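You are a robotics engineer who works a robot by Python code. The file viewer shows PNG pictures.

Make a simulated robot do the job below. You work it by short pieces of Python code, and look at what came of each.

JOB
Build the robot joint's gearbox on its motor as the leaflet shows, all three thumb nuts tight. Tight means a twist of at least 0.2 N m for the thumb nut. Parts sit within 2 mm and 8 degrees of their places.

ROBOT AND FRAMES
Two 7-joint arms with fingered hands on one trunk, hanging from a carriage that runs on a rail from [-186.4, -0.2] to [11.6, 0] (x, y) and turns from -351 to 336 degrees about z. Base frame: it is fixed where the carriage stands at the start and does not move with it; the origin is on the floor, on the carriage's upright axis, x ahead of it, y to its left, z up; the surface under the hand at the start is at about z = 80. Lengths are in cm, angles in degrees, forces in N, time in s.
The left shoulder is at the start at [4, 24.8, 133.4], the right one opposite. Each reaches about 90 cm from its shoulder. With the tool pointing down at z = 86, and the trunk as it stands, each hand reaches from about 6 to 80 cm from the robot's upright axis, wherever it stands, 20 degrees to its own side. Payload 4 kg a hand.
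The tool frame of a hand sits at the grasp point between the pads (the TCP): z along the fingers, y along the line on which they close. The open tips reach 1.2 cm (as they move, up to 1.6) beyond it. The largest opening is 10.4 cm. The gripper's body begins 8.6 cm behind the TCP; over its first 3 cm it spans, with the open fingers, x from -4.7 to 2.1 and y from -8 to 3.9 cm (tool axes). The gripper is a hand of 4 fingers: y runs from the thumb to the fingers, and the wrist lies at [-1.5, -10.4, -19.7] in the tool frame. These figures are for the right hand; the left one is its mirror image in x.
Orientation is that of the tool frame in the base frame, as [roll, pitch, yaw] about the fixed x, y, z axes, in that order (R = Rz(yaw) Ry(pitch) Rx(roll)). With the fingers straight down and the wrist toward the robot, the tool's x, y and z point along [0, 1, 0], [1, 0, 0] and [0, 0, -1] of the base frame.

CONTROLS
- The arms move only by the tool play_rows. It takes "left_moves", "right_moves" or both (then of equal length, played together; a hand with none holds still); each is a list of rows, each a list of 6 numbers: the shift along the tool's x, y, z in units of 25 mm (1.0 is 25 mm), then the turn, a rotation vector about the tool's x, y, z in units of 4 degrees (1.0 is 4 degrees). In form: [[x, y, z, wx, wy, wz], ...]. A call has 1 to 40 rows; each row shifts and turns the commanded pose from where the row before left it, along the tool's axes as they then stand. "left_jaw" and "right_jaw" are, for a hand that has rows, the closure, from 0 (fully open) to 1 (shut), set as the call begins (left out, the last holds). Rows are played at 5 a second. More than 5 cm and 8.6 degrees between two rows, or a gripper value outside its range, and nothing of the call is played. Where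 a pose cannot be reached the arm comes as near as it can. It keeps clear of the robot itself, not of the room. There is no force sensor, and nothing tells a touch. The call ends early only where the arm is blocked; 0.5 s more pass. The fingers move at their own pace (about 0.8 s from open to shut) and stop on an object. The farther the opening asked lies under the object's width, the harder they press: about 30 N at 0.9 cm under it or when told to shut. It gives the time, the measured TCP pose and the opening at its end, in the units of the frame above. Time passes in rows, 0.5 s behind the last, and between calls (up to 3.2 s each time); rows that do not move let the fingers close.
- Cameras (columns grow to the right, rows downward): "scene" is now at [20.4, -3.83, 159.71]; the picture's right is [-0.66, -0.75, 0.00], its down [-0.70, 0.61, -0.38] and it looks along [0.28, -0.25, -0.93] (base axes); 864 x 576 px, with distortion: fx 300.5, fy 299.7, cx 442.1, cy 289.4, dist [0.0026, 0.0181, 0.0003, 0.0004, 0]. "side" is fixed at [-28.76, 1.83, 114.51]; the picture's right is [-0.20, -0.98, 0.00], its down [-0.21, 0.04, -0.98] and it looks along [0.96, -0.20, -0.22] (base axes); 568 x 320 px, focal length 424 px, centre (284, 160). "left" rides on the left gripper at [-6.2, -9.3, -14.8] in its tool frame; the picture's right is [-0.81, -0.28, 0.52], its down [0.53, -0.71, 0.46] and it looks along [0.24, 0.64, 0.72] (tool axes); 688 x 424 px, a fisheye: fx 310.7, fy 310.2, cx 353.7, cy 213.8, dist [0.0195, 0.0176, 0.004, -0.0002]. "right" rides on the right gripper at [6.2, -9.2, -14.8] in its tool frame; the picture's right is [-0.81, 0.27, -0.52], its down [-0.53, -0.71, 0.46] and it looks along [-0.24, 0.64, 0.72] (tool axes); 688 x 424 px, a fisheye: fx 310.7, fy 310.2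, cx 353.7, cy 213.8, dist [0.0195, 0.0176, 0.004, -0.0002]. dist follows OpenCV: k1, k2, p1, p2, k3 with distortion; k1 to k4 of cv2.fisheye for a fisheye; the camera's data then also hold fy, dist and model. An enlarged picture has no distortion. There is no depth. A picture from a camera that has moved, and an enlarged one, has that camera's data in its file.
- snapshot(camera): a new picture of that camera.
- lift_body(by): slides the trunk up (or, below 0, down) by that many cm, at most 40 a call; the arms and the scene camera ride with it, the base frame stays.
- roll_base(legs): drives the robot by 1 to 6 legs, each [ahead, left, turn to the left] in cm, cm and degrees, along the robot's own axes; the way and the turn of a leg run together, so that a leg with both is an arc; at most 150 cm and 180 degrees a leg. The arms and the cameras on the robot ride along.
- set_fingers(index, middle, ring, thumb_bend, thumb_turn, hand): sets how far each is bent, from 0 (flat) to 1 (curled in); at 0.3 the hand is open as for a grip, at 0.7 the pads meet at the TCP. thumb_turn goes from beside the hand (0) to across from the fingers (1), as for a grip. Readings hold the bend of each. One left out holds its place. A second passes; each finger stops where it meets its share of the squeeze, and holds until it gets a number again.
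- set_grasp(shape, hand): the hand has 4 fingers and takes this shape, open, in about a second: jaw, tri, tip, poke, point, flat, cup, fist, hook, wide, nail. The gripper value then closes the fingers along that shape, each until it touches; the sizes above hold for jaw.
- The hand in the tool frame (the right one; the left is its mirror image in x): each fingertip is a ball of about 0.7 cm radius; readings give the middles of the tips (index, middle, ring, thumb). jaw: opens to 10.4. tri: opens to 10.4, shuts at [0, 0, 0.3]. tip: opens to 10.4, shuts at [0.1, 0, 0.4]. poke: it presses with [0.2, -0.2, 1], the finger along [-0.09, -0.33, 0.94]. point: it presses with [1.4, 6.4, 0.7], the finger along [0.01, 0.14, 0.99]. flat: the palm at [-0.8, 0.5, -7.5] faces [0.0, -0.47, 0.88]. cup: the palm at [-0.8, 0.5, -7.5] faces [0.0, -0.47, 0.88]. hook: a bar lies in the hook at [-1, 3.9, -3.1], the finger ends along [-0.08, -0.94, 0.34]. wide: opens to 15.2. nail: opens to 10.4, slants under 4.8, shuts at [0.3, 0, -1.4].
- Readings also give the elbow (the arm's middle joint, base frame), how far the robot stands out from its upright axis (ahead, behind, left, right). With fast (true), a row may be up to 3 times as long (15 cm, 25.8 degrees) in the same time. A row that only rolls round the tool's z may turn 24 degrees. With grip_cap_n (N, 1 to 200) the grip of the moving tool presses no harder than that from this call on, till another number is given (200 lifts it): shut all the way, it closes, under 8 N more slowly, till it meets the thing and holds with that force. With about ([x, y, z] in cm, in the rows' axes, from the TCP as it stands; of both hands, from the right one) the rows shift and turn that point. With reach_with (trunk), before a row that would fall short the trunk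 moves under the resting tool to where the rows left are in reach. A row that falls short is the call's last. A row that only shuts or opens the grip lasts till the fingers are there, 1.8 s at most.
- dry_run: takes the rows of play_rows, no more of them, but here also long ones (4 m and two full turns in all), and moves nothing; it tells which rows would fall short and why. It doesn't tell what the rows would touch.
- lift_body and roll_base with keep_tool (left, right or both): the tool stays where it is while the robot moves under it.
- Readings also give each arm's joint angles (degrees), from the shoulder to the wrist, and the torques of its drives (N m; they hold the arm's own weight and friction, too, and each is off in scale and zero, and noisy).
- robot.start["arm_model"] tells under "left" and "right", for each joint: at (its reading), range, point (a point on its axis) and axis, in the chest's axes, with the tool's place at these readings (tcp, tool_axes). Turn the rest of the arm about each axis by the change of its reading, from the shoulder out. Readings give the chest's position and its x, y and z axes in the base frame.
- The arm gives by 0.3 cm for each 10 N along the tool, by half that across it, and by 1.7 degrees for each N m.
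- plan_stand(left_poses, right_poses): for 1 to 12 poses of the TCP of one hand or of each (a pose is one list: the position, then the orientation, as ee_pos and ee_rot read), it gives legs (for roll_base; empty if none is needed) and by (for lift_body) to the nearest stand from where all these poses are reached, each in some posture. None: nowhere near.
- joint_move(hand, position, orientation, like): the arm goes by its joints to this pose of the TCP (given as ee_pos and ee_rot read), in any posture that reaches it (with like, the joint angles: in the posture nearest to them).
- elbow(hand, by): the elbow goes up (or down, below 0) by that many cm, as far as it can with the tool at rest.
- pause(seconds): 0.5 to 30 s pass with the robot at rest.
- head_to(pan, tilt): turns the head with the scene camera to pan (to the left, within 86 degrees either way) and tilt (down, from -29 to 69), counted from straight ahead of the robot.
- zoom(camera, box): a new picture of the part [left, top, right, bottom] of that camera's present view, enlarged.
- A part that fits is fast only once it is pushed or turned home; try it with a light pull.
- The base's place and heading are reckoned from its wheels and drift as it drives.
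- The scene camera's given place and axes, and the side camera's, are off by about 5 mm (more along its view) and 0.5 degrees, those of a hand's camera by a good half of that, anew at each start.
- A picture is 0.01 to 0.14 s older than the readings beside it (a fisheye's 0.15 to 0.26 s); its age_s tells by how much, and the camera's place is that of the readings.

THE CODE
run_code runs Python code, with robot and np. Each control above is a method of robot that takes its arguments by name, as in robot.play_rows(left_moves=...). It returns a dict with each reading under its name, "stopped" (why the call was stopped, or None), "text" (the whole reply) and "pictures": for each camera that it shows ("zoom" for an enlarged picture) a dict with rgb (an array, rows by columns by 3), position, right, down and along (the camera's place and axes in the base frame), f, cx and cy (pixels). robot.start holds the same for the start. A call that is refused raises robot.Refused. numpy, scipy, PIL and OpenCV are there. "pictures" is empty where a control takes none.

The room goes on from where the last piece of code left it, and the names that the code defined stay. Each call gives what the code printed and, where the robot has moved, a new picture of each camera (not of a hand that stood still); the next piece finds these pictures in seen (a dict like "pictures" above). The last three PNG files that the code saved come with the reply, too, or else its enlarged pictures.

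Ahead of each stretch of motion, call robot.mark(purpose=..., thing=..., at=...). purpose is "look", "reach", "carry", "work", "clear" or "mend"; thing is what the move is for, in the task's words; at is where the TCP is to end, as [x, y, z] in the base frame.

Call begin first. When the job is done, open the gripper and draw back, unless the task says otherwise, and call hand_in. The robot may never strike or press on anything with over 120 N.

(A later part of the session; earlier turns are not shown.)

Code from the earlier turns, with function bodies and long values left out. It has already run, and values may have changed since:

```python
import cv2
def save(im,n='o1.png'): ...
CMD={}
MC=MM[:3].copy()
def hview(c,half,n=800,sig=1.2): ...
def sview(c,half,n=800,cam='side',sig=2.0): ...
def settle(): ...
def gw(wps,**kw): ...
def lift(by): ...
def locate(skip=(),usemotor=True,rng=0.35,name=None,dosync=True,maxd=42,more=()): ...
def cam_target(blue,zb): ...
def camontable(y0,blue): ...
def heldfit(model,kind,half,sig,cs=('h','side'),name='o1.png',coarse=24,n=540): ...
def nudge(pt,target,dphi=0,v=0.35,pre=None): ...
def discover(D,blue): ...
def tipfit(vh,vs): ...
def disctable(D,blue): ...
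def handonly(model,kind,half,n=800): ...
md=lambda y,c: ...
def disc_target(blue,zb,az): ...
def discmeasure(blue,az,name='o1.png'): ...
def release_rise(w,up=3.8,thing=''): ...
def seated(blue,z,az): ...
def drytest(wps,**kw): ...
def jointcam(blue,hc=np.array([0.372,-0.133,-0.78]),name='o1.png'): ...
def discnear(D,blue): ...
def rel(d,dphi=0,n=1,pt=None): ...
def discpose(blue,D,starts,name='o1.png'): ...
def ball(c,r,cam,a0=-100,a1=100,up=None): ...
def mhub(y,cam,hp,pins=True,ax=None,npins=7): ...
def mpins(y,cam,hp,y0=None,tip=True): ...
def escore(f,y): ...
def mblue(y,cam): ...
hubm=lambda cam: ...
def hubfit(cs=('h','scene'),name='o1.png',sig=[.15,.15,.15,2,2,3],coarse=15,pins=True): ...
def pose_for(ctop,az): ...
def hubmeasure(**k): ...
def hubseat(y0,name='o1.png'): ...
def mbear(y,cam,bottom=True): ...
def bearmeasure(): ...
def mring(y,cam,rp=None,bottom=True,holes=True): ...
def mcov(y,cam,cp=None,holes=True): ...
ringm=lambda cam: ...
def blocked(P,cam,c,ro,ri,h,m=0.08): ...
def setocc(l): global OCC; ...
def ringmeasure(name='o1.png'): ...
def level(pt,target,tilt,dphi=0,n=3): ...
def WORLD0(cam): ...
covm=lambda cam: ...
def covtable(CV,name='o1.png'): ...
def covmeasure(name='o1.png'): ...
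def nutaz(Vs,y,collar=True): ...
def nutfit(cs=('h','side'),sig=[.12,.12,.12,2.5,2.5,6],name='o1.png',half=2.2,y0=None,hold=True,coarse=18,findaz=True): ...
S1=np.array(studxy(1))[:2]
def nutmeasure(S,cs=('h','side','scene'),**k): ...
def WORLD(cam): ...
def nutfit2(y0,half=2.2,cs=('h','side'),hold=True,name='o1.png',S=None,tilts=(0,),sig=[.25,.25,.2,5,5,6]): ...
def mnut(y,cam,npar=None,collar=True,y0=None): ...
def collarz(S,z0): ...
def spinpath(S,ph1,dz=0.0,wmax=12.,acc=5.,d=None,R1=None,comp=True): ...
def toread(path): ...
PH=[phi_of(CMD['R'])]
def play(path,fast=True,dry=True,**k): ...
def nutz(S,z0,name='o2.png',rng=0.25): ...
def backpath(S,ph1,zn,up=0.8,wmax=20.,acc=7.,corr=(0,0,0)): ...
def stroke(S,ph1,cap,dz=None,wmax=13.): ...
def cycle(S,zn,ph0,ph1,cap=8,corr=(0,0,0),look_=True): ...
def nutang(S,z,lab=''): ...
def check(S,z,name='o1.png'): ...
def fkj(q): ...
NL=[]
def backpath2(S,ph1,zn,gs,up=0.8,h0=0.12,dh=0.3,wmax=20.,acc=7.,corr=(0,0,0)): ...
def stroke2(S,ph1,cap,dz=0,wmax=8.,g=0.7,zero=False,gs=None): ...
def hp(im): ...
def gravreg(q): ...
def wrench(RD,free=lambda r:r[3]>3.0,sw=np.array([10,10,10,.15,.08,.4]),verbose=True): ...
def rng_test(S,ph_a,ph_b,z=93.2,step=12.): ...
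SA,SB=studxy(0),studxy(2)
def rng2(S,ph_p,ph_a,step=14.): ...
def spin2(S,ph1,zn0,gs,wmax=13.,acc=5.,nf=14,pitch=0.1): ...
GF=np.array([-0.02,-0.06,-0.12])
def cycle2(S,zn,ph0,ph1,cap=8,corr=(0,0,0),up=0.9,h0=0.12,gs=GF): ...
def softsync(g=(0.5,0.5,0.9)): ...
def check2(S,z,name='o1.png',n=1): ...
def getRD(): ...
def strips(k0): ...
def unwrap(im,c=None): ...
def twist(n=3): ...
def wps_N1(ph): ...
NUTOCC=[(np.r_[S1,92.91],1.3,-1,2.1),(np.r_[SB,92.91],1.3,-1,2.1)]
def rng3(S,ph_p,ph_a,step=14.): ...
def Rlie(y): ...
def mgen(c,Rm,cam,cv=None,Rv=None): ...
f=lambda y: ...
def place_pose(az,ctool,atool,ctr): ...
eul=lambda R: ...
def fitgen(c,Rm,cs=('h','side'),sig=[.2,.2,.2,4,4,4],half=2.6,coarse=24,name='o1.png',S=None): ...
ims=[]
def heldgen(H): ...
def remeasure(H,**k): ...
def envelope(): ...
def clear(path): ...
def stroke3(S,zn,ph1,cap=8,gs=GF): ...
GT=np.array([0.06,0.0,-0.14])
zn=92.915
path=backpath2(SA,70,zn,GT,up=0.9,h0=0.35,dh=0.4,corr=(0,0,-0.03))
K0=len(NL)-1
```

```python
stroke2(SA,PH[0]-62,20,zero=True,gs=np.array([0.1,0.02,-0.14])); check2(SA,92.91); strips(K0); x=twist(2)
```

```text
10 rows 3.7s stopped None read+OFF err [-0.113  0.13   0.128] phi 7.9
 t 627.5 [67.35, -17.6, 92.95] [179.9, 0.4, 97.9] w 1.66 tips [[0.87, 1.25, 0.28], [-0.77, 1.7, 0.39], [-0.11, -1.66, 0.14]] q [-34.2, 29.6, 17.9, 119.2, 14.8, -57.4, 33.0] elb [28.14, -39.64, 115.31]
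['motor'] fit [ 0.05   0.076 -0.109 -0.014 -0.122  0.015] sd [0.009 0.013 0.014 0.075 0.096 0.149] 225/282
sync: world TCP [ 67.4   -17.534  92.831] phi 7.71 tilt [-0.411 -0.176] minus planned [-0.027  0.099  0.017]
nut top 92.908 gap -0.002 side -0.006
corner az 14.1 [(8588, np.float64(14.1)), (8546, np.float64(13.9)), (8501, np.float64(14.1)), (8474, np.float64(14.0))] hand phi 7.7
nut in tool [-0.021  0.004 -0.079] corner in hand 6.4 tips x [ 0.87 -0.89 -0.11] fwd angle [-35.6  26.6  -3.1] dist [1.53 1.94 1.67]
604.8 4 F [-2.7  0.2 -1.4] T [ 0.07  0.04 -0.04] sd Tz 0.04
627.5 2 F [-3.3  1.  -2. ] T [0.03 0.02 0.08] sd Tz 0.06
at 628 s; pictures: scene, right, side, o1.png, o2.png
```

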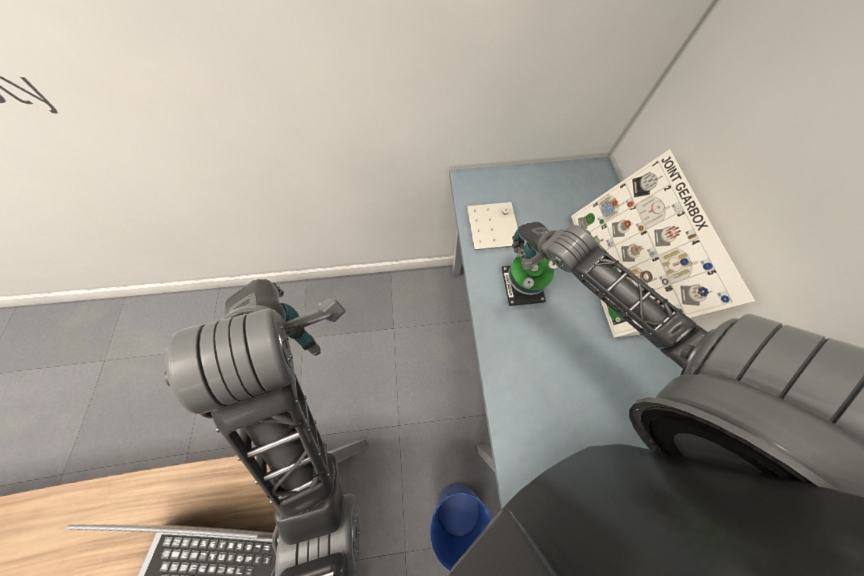

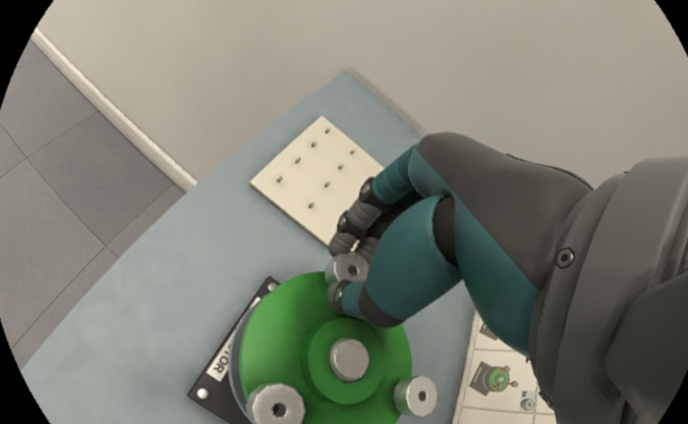

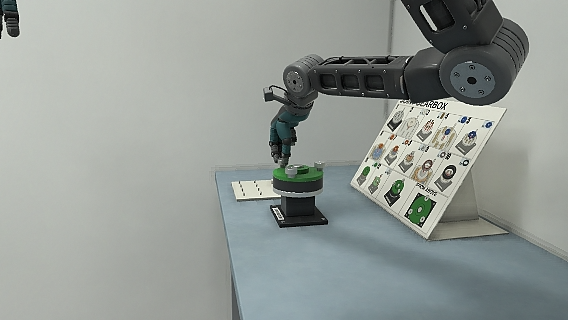

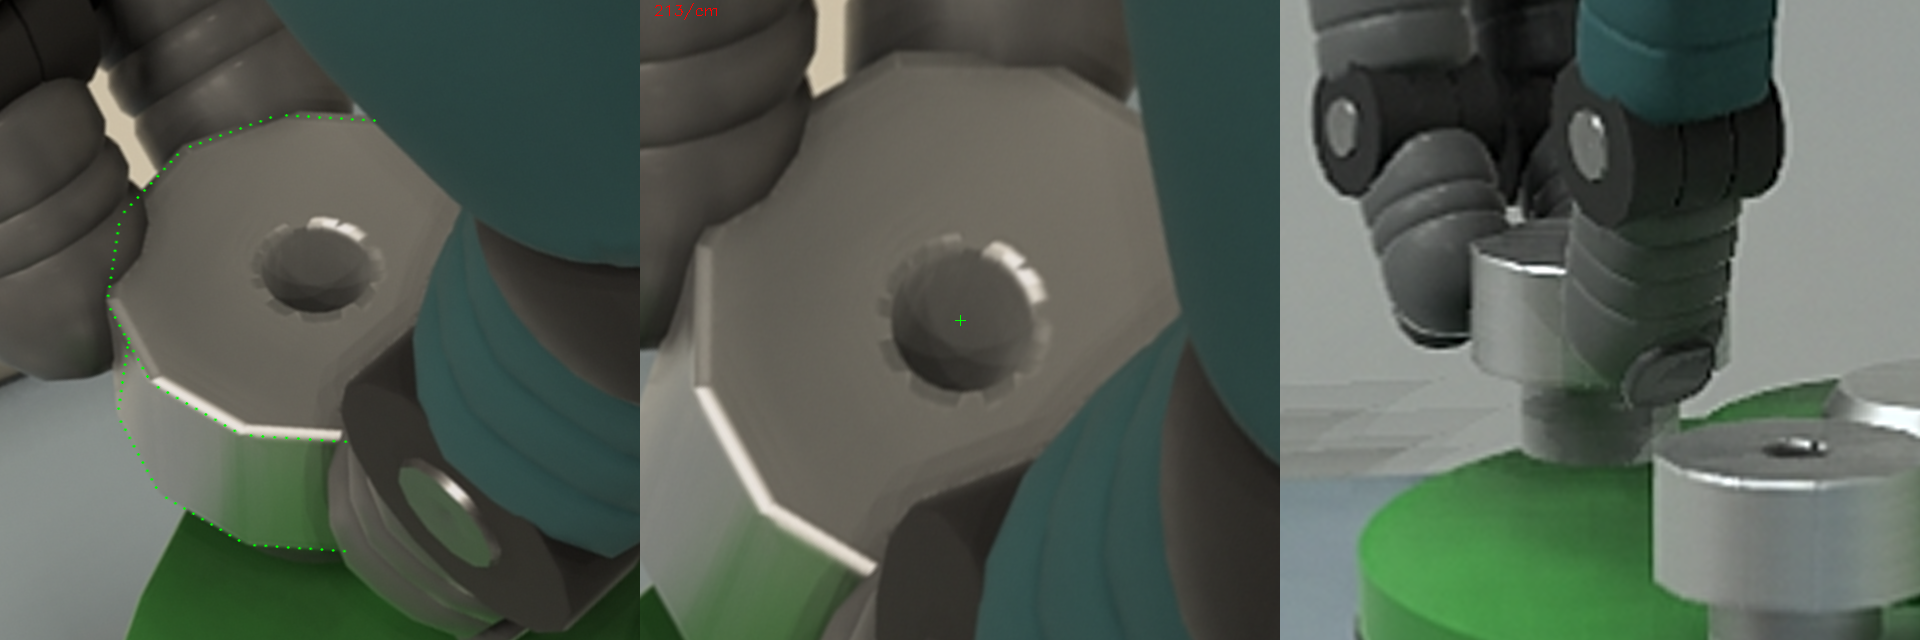

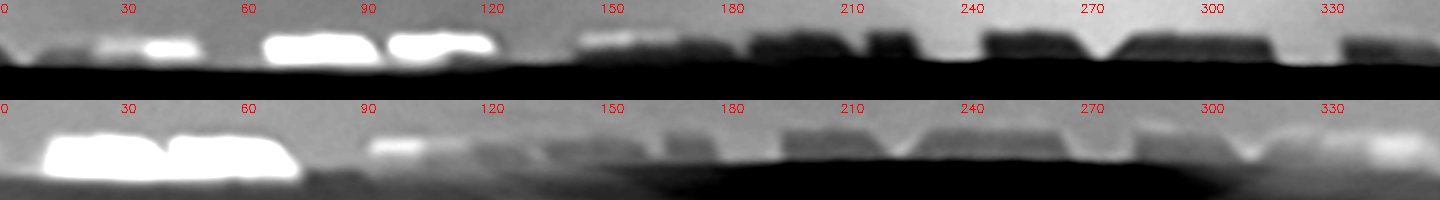

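```python
stroke2(SA,PH[0]-30,23,gs=np.array([0.03,0.03,-0.12]),dz=-0.02); check2(SA,92.905,n=2); strips(K0); x=twist(2)
```

```text
5 rows 1.5s stopped None read+OFF err [-0.106  0.011 -0.087] phi -21.7
 t 629.5 [67.42, -17.67, 92.73] [179.7, 0.5, 68.3] w 1.58 tips [[0.96, 1.3, 0.4], [-0.89, 1.74, 0.32], [-0.2, -1.48, 0.21]] q [-24.1, 16.0, 15.0, 119.2, -9.2, -75.4, 53.5] elb [26.3, -31.63, 110.38]
['motor'] fit [-0.077  0.14   0.053 -0.165  0.114 -0.002] sd [0.009 0.013 0.016 0.074 0.088 0.149] 244/316
sync: world TCP [ 67.333 -17.55   92.803] phi -21.60 tilt [-0.591 -0.147] minus planned [-0.035  0.059 -0.006]
nut top 92.911 gap 0.001 side 0.006
corner az 21.6 [(8185, np.float64(21.6)), (8130, np.float64(18.3)), (8112, np.float64(21.5)), (8009, np.float64(22.2))] hand phi -21.6
nut in tool [ 0.023  0.071 -0.102] corner in hand 13.2 tips x [ 0.88 -0.89 -0.05] fwd angle [-36.   28.7  -2.5] dist [1.46 1.9  1.66]
627.5 2 F [-3.3  1.  -2. ] T [0.02 0.01 0.08] sd Tz 0.06
629.5 3 F [-2.4  1.   0.1] T [0.06 0.02 0.14] sd Tz 0.05
at 631 s; pictures: scene, right, side, o1.png, o2.png
```

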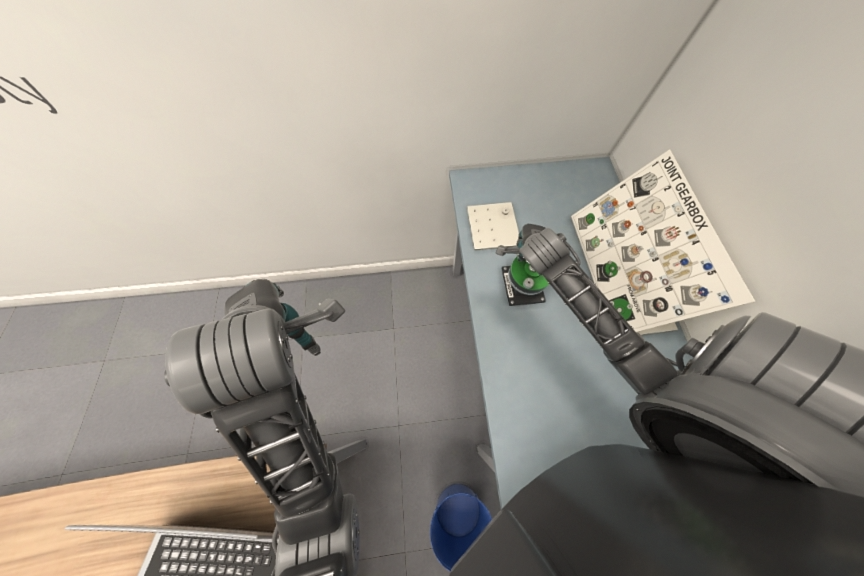

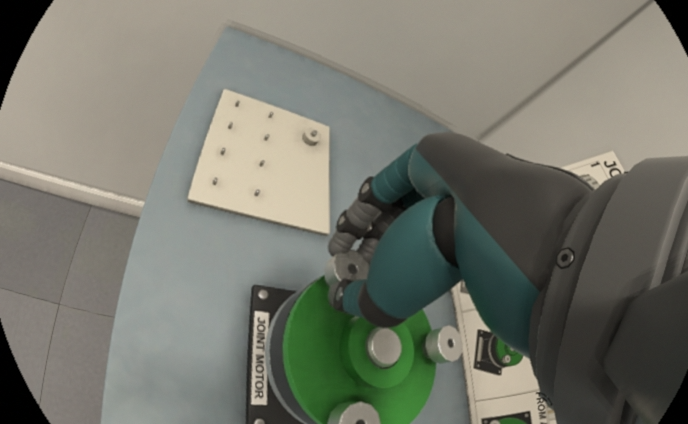

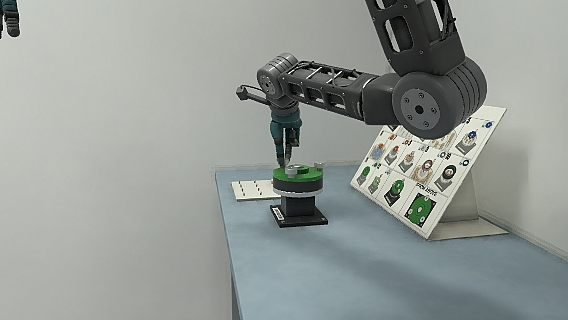

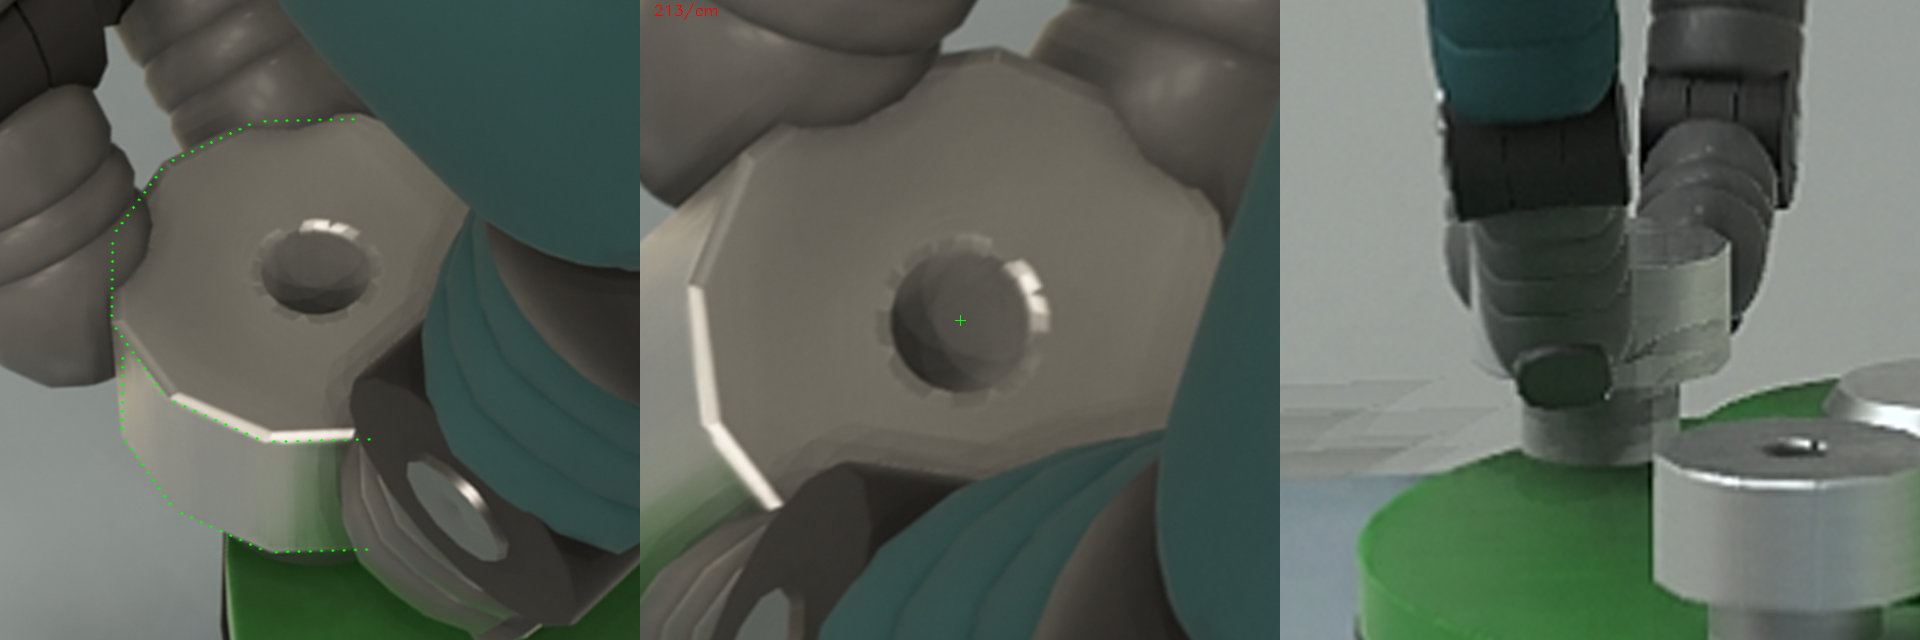

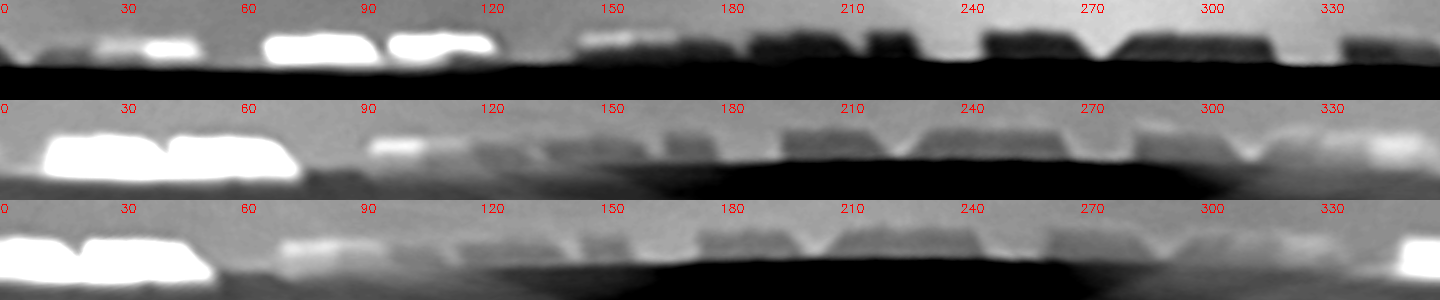

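```python
stroke2(SA,PH[0]-26,26,gs=np.array([-0.03,0.05,-0.12]),dz=-0.02); check2(SA,92.905,n=2); strips(K0); x=twist(2)
```

```text
4 rows 1.1s stopped None read+OFF err [-0.015  0.11  -0.002] phi -47.5
 t 631.6 [67.63, -17.53, 92.79] [179.6, 0.1, 42.5] w 1.53 tips [[0.94, 1.31, 0.28], [-1.13, 1.5, 0.31], [-0.05, -1.59, 0.23]] q [-15.3, 11.5, 12.1, 114.5, -21.9, -91.0, 72.2] elb [28.35, -26.94, 108.61]
['motor'] fit [-0.244  0.075  0.006 -0.206  0.115  0.007] sd [0.01  0.015 0.019 0.084 0.102 0.149] 209/315
sync: world TCP [ 67.386 -17.465  92.796] phi -47.59 tilt [-0.562  0.06 ] minus planned [0.005 0.072 0.012]
nut top 92.905 gap -0.005 side -0.012
corner az 28.9 [(9301, np.float64(28.9)), (9031, np.float64(27.3)), (9008, np.float64(27.5)), (7387, np.float64(24.9))] hand phi -47.6
nut in tool [-0.045  0.08  -0.108] corner in hand 16.5 tips x [ 0.94 -1.13 -0.05] fwd angle [-38.7  37.4  -0.2] dist [1.58 1.79 1.67]
629.5 3 F [-2.4  1.   0.1] T [0.06 0.02 0.14] sd Tz 0.05
631.6 3 F [-1.   3.2  0.6] T [ 0.02 -0.    0.28] sd Tz 0.05
at 633 s; pictures: scene, right, side, o1.png, o2.png
```

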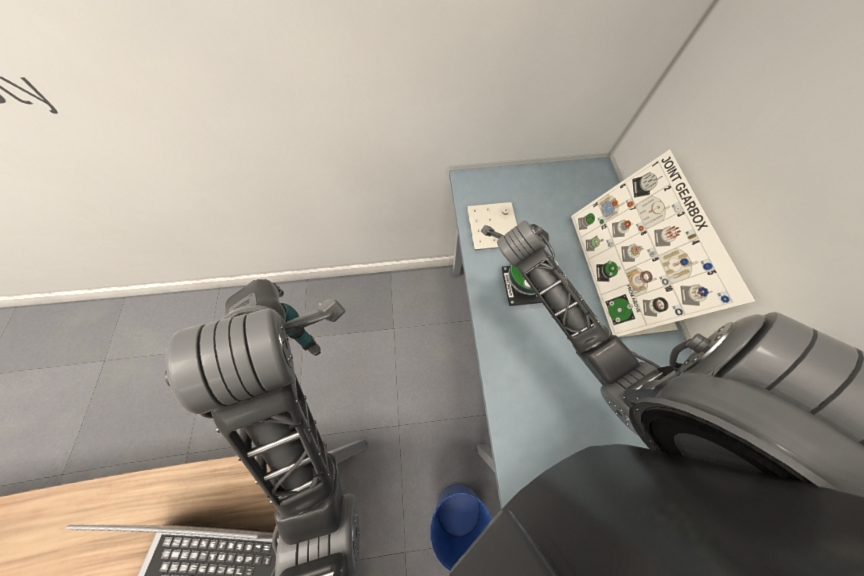

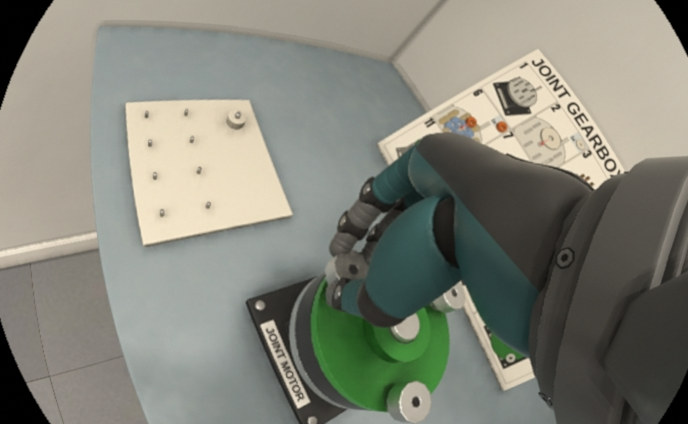

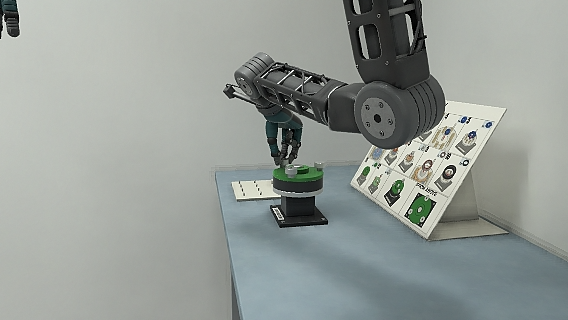

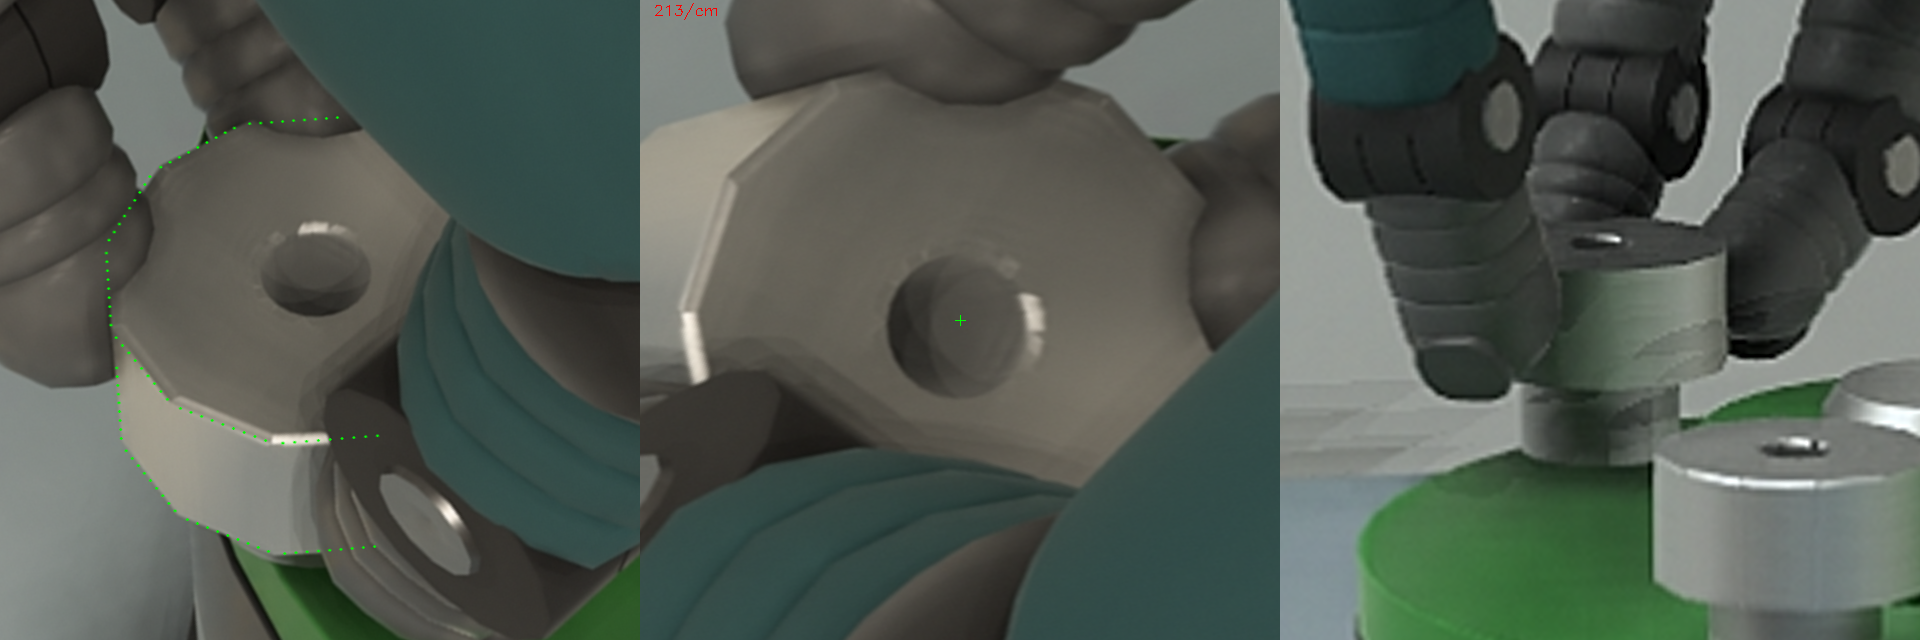

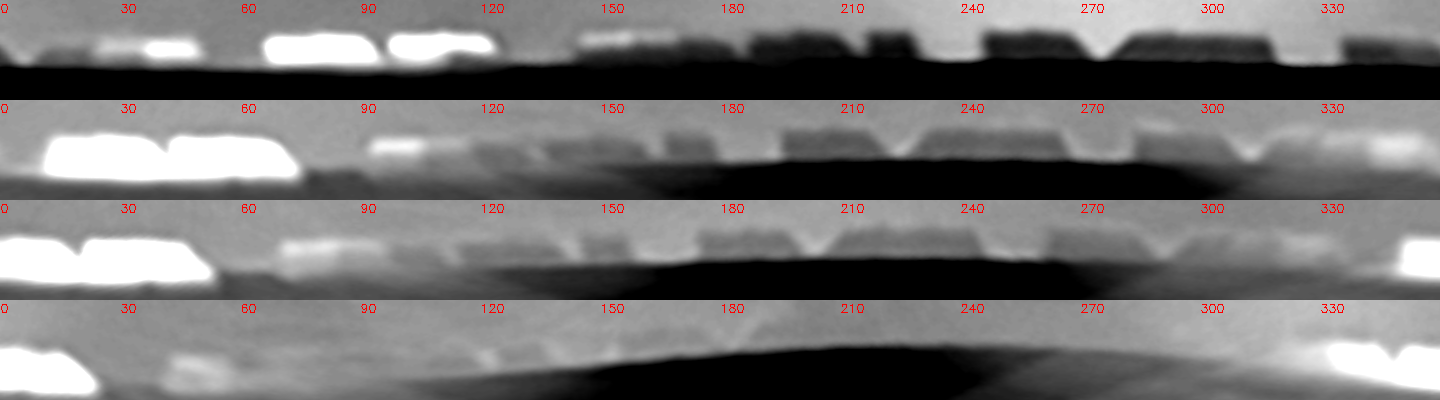

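```python
stroke2(SA,PH[0]-18,27,gs=np.array([0.0,0.05,-0.12]),dz=-0.01); check2(SA,92.905,n=2); x=twist(40)
```

```text
3 rows 1.1s stopped None read+OFF err [ 0.135 -0.032  0.047] phi -65.5
 t 633.7 [67.84, -17.71, 92.84] [179.5, 0.3, 24.5] w 1.42 tips [[0.76, 1.25, 0.28], [-0.92, 1.62, 0.42], [-0.47, -1.61, 0.19]] q [-9.0, 11.8, 10.2, 109.1, -25.0, -102.4, 86.4] elb [31.22, -24.88, 107.92]
['motor'] fit [-0.302  0.262 -0.039 -0.205  0.231 -0.019] sd [0.011 0.016 0.022 0.09  0.102 0.149] 193/320
sync: world TCP [ 67.548 -17.428  92.801] phi -65.52 tilt [-0.652  0.247] minus planned [0.166 0.101 0.016]
nut top 92.908 gap -0.002 side -0.001
corner az 15.6 [(9784, np.float64(15.6)), (9765, np.float64(15.7)), (9756, np.float64(15.7)), (8608, np.float64(20.9))] hand phi -65.5
nut in tool [-0.181  0.057 -0.102] corner in hand 21.2 tips x [ 0.76 -1.09 -0.33] fwd angle [-38.3  29.3  -5. ] dist [1.52 1.86 1.71]
masses [1.   0.8  1.17 1.31 1.08 0.54 1.08] zero [-1.34 -0.27  0.62 -0.88  0.14  0.   -0.02] chi2 607.2/826
416.0 2 F [-3.5  1.7  1.1] T [-0.02 -0.    0.05] sd Tz 0.05
418.4 1 F [-3.   0.5 -3.3] T [0.02 0.   0.1 ] sd Tz 0.07
419.8 2 F [-5.7  1.3 -2.6] T [ 0.03 -0.01  0.1 ] sd Tz 0.06
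425.7 2 F [-3.1 -0.7 -1.7] T [-0.01 -0.03  0.13] sd Tz 0.05
427.7 2 F [-5.8 -0.8 -1.6] T [-0.02 -0.02  0.27] sd Tz 0.05
429.7 2 F [-3.9  0.6  0. ] T [-0.02  0.01  0.3 ] sd Tz 0.05
431.5 2 F [-8.  -5.4 -4.7] T [ 0.05 -0.01  0.06] sd Tz 0.06
437.9 2 F [-1.7  5.3  1.3] T [-0.02 -0.04  0.06] sd Tz 0.05
446.4 1 F [-0.1  0.2  0.4] T [-0.05 -0.   -0.02] sd Tz 0.06
452.9 2 F [-0.4  0.5 -1.1] T [-0.05 -0.04 -0.01] sd Tz 0.06
458.3 2 F [-5.5  1.9 -1. ] T [0.   0.03 0.02] sd Tz 0.05
473.8 4 F [-3.7  2.5 -0.8] T [-0.06  0.01  0.  ] sd Tz 0.04
504.9 2 F [-6.3  3.  -2.2] T [-0.03  0.02  0.01] sd Tz 0.06
511.9 2 F [-4.   0.  -0.7] T [ 0.02 -0.01  0.14] sd Tz 0.06
513.6 2 F [-5.4  0.6 -1.5] T [ 0.05 -0.01  0.12] sd Tz 0.06
515.5 2 F [-7.3  3.2 -2.4] T [ 0.01 -0.02  0.25] sd Tz 0.06
517.4 3 F [-15.4   0.   -6.4] T [-0.01 -0.02  0.08] sd Tz 0.05
525.2 3 F [-4.9  1.4 -2.1] T [-0.04 -0.04  0.23] sd Tz 0.05
527.4 3 F [-10.9   1.6  -3.3] T [ 0.04 -0.04  0.29] sd Tz 0.05
537.1 1 F [-0.1  0.2  0.5] T [-0.02  0.01 -0.02] sd Tz 0.06
541.0 2 F [-0.1  0.1  0.1] T [ 0.01  0.01 -0.05] sd Tz 0.05
549.5 1 F [ 0.1 -0.1 -0.3] T [-0.02  0.   -0.01] sd Tz 0.07
558.1 2 F [-0.3 -0.1 -0.6] T [ 0.04 -0.    0.01] sd Tz 0.06
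560.0 2 F [ 0.4 -2.1 -0.9] T [-0.1  -0.02 -0.02] sd Tz 0.06
575.6 2 F [-3.5  0.6 -2.3] T [-0.02  0.02  0.01] sd Tz 0.05
591.1 2 F [-4.   4.5 -1.9] T [ 0.06  0.   -0.06] sd Tz 0.05
604.8 4 F [-2.7  0.2 -1.4] T [ 0.07  0.04 -0.04] sd Tz 0.04
627.5 2 F [-3.3  1.  -2. ] T [0.02 0.02 0.08] sd Tz 0.06
629.5 3 F [-2.4  1.   0.1] T [0.06 0.02 0.14] sd Tz 0.05
631.6 3 F [-1.   3.2  0.6] T [ 0.02 -0.    0.28] sd Tz 0.05
633.7 3 F [-2.9  4.1 -0.4] T [-0.04 -0.02  0.3 ] sd Tz 0.05
at 635 s; pictures: scene, right, side, o1.png
```

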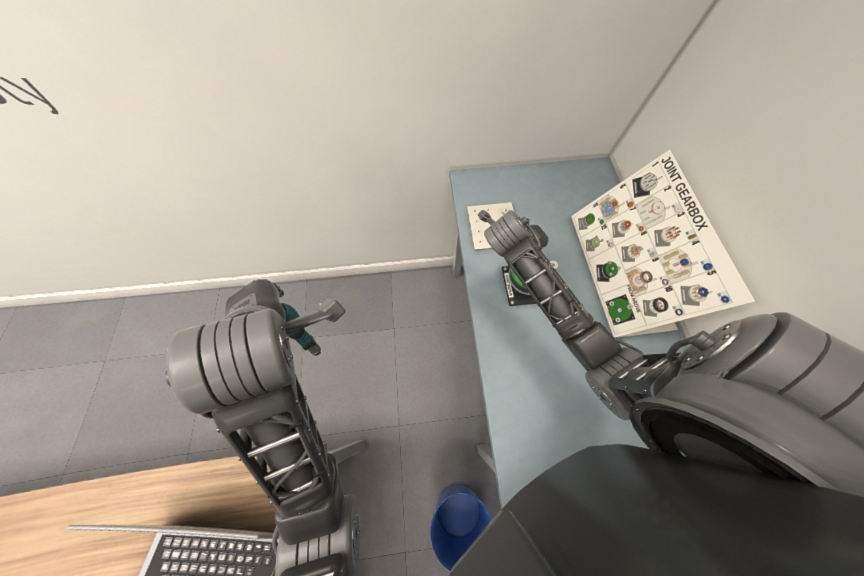

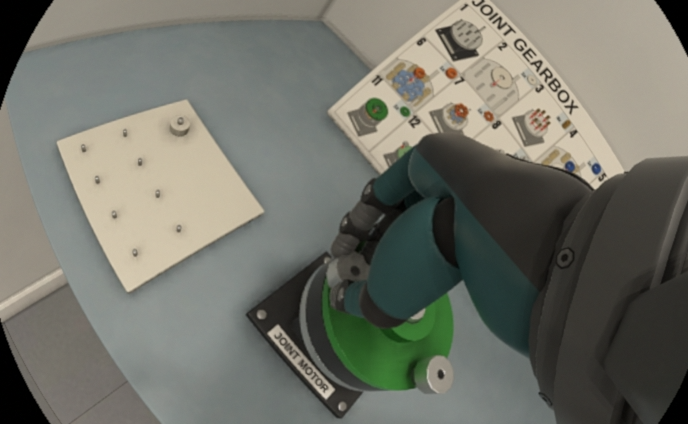

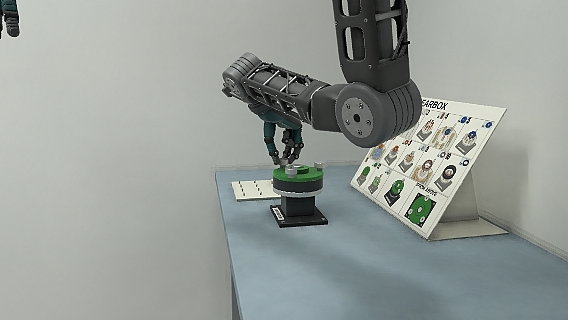

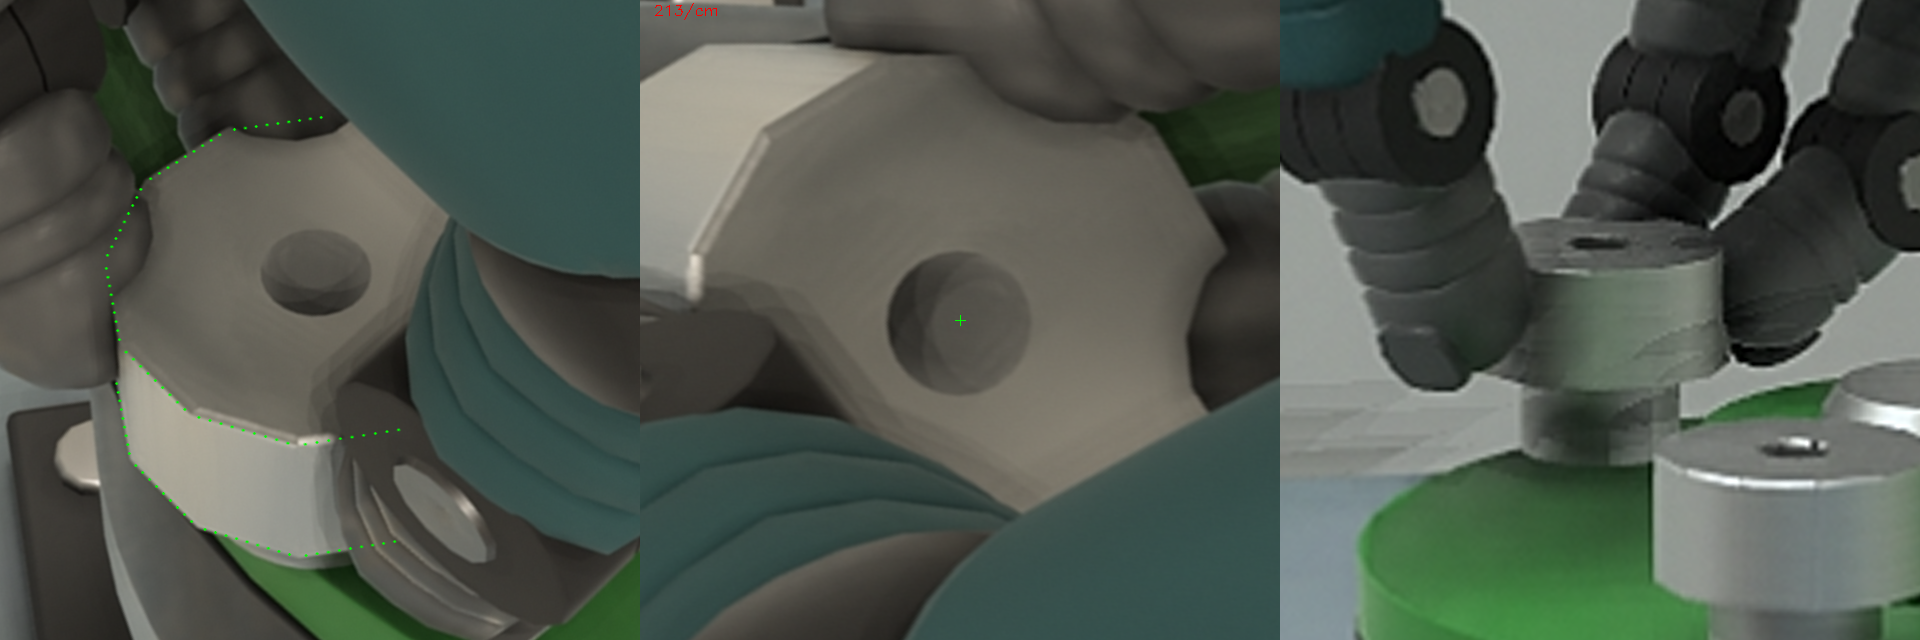

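```python
p=CMD['p'].copy(); end=np.array([53.,-27.,107.])
robot.mark(purpose='clear',thing='thumb nut',at=list(map(float,end)))
wps=[(p+[0,0,0.3],None,0.15,0.1),(p+[0,0,5.0],None,2,2.5),(end,0,4)]
drytest(wps); gw(wps,jaw=0.0,cap=200); settle()
NUTOCC=[(np.r_[S,92.91],1.3,-1,2.1) for S in (S1,SB,SA)]; setocc(NUTOCC); locate(name='o3.png')
ims=[]
for nme,S in (('C',S1),('B',SB),('A',SA)):
    print(nme,end=' '); z=nutz(S,92.915,name=None,rng=0.06); a,im=nutang(S,92.91); ims.append(cv2.resize(im[:,640:],(480,480),interpolation=cv2.INTER_AREA))
save(np.hstack(ims),'o2.png')
save(np.hstack([sview(np.r_[MC[:2],88],9,760)['rgb'],hview(np.r_[MC[:2],89],9,760)['rgb']]),'o1.png')
```

```text
12 right hand would fall short: row 9, 10, 11, 12 (row 9: joint 4 at its end (1 is at the shoulder); short by 1.9 cm and 6.0 degrees; the last pose is in reach with the trunk moved by 10.0 cm; with reach_with the robot looks for a place from which the rows are in reach)

Traceback (most recent call last):
  File "code238", line 4, in <module>
    drytest(wps); gw(wps,jaw=0.0,cap=200); settle()
                  ~~^^^^^^^^^^^^^^^^^^^^^
  File "code40", line 7, in gw
    if 'every row is in reach' not in d['text']: raise RuntimeError(d['text'])
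                                                 ^^^^^^^^^^^^^^^^^^^^^^^^^^^^^
RuntimeError: right hand would fall short: row 11, 12, 13, 14, 15 (row 11: joint 4 at its end (1 is at the shoulder); short by 2.0 cm and 7.0 degrees; the last pose is in reach with the trunk moved by 10.0 cm; with reach_with the robot looks for a place from which the rows are in reach)
right fingertips at the last pose, as now bent (base frame): [[54.5, -26.5, 106.7], [54.8, -28.4, 106.7], [52.8, -29.8, 113.6], [51.7, -27.6, 106.8]]
at 635 s; pictures: scene, side
```

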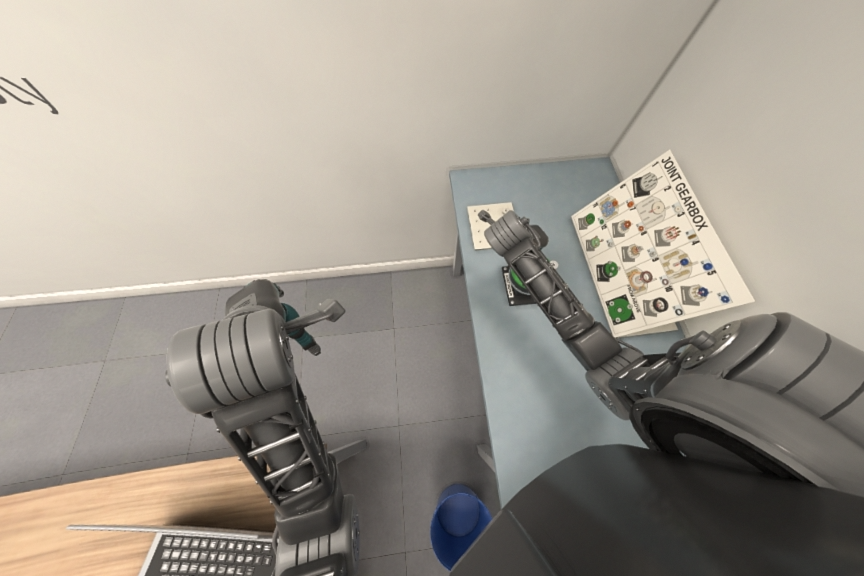

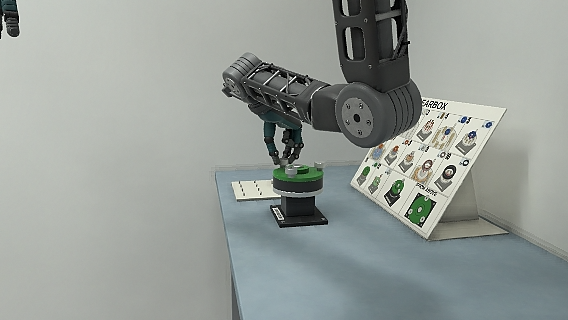

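```python
end=np.array([61.,-28.,100.])
robot.mark(purpose='clear',thing='thumb nut',at=list(map(float,end+[0,0,9])))
wps=[(p+[0,0,0.3],None,0.15,0.1),(p+[0,0,4.5],None,2,2.0),(end,-15,4)]
drytest(wps); gw(wps,jaw=0.0,cap=200); lift(9); settle()
NUTOCC=[(np.r_[S,92.91],1.3,-1,2.1) for S in (S1,SB,SA)]; setocc(NUTOCC); locate(name='o3.png')
ims=[]
for nme,S in (('C',S1),('B',SB),('A',SA)):
    print(nme,end=' '); z=nutz(S,92.915,name=None,rng=0.06); a,im=nutang(S,92.91); ims.append(cv2.resize(im[:,640:],(480,480),interpolation=cv2.INTER_AREA))
save(np.hstack(ims),'o2.png')
save(np.hstack([sview(np.r_[MC[:2],88],9,760)['rgb'],hview(np.r_[MC[:2],89],9,760)['rgb']]),'o1.png')
```

```text
10 every row is in reach

13 rows 3.1s; target [ 61. -28. 100.] read+OFF err [ 0.158 -0.158 -0.02 ]
 t 637.8 [61.29, -28.23, 99.99] [179.9, 0.0, 74.5] w 10.19 tips [[0.88, 5.84, 0.26], [-0.85, 5.88, 0.45], [-0.05, -6.04, 0.27]] q [-52.0, 21.0, 36.6, 136.1, 13.9, -67.3, 47.6] elb [18.69, -41.61, 119.72]
 t 639.5 [61.33, -28.39, 109.0] [179.9, 0.0, 74.5] w 10.19 tips [[0.88, 5.84, 0.26], [-0.85, 5.88, 0.45], [-0.05, -6.04, 0.27]] q [-51.9, 20.9, 36.8, 136.3, 14.1, -67.5, 47.4] elb [18.6, -41.0, 128.48]
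 chest [11.24, 0.01, 148.7] read+OFF err [ 0.198 -0.318 -0.01 ]
['motor'] fit [-0.206  0.028 -0.036 -0.038  0.025  0.021] sd [0.038 0.037 0.031 0.113 0.098 0.147] 265/285
sync: world TCP [ 61.114 -28.362 108.984] phi -15.48 tilt [-0.065 -0.071] minus planned [ 0.114 -0.362 -0.016]
C nut top 92.923 gap 0.013 side -0.002
corner az 26.2 [(9894, np.float64(26.2)), (9873, np.float64(26.1)), (9873, np.float64(18.3)), (9842, np.float64(9.3))] hand phi -15.5
B nut top 92.921 gap 0.011 side -0.003
corner az 8.7 [(10579, np.float64(8.7)), (10186, np.float64(21.5)), (10075, np.float64(26.9)), (10040, np.float64(26.9))] hand phi -15.5
A nut top 92.927 gap 0.017 side 0.003
corner az 14.7 [(10234, np.float64(14.7)), (10127, np.float64(16.3)), (10064, np.float64(29.3)), (10062, np.float64(15.3))] hand phi -15.5
at 640 s; pictures: scene, right, left, side, o3.png, o2.png, o1.png
```

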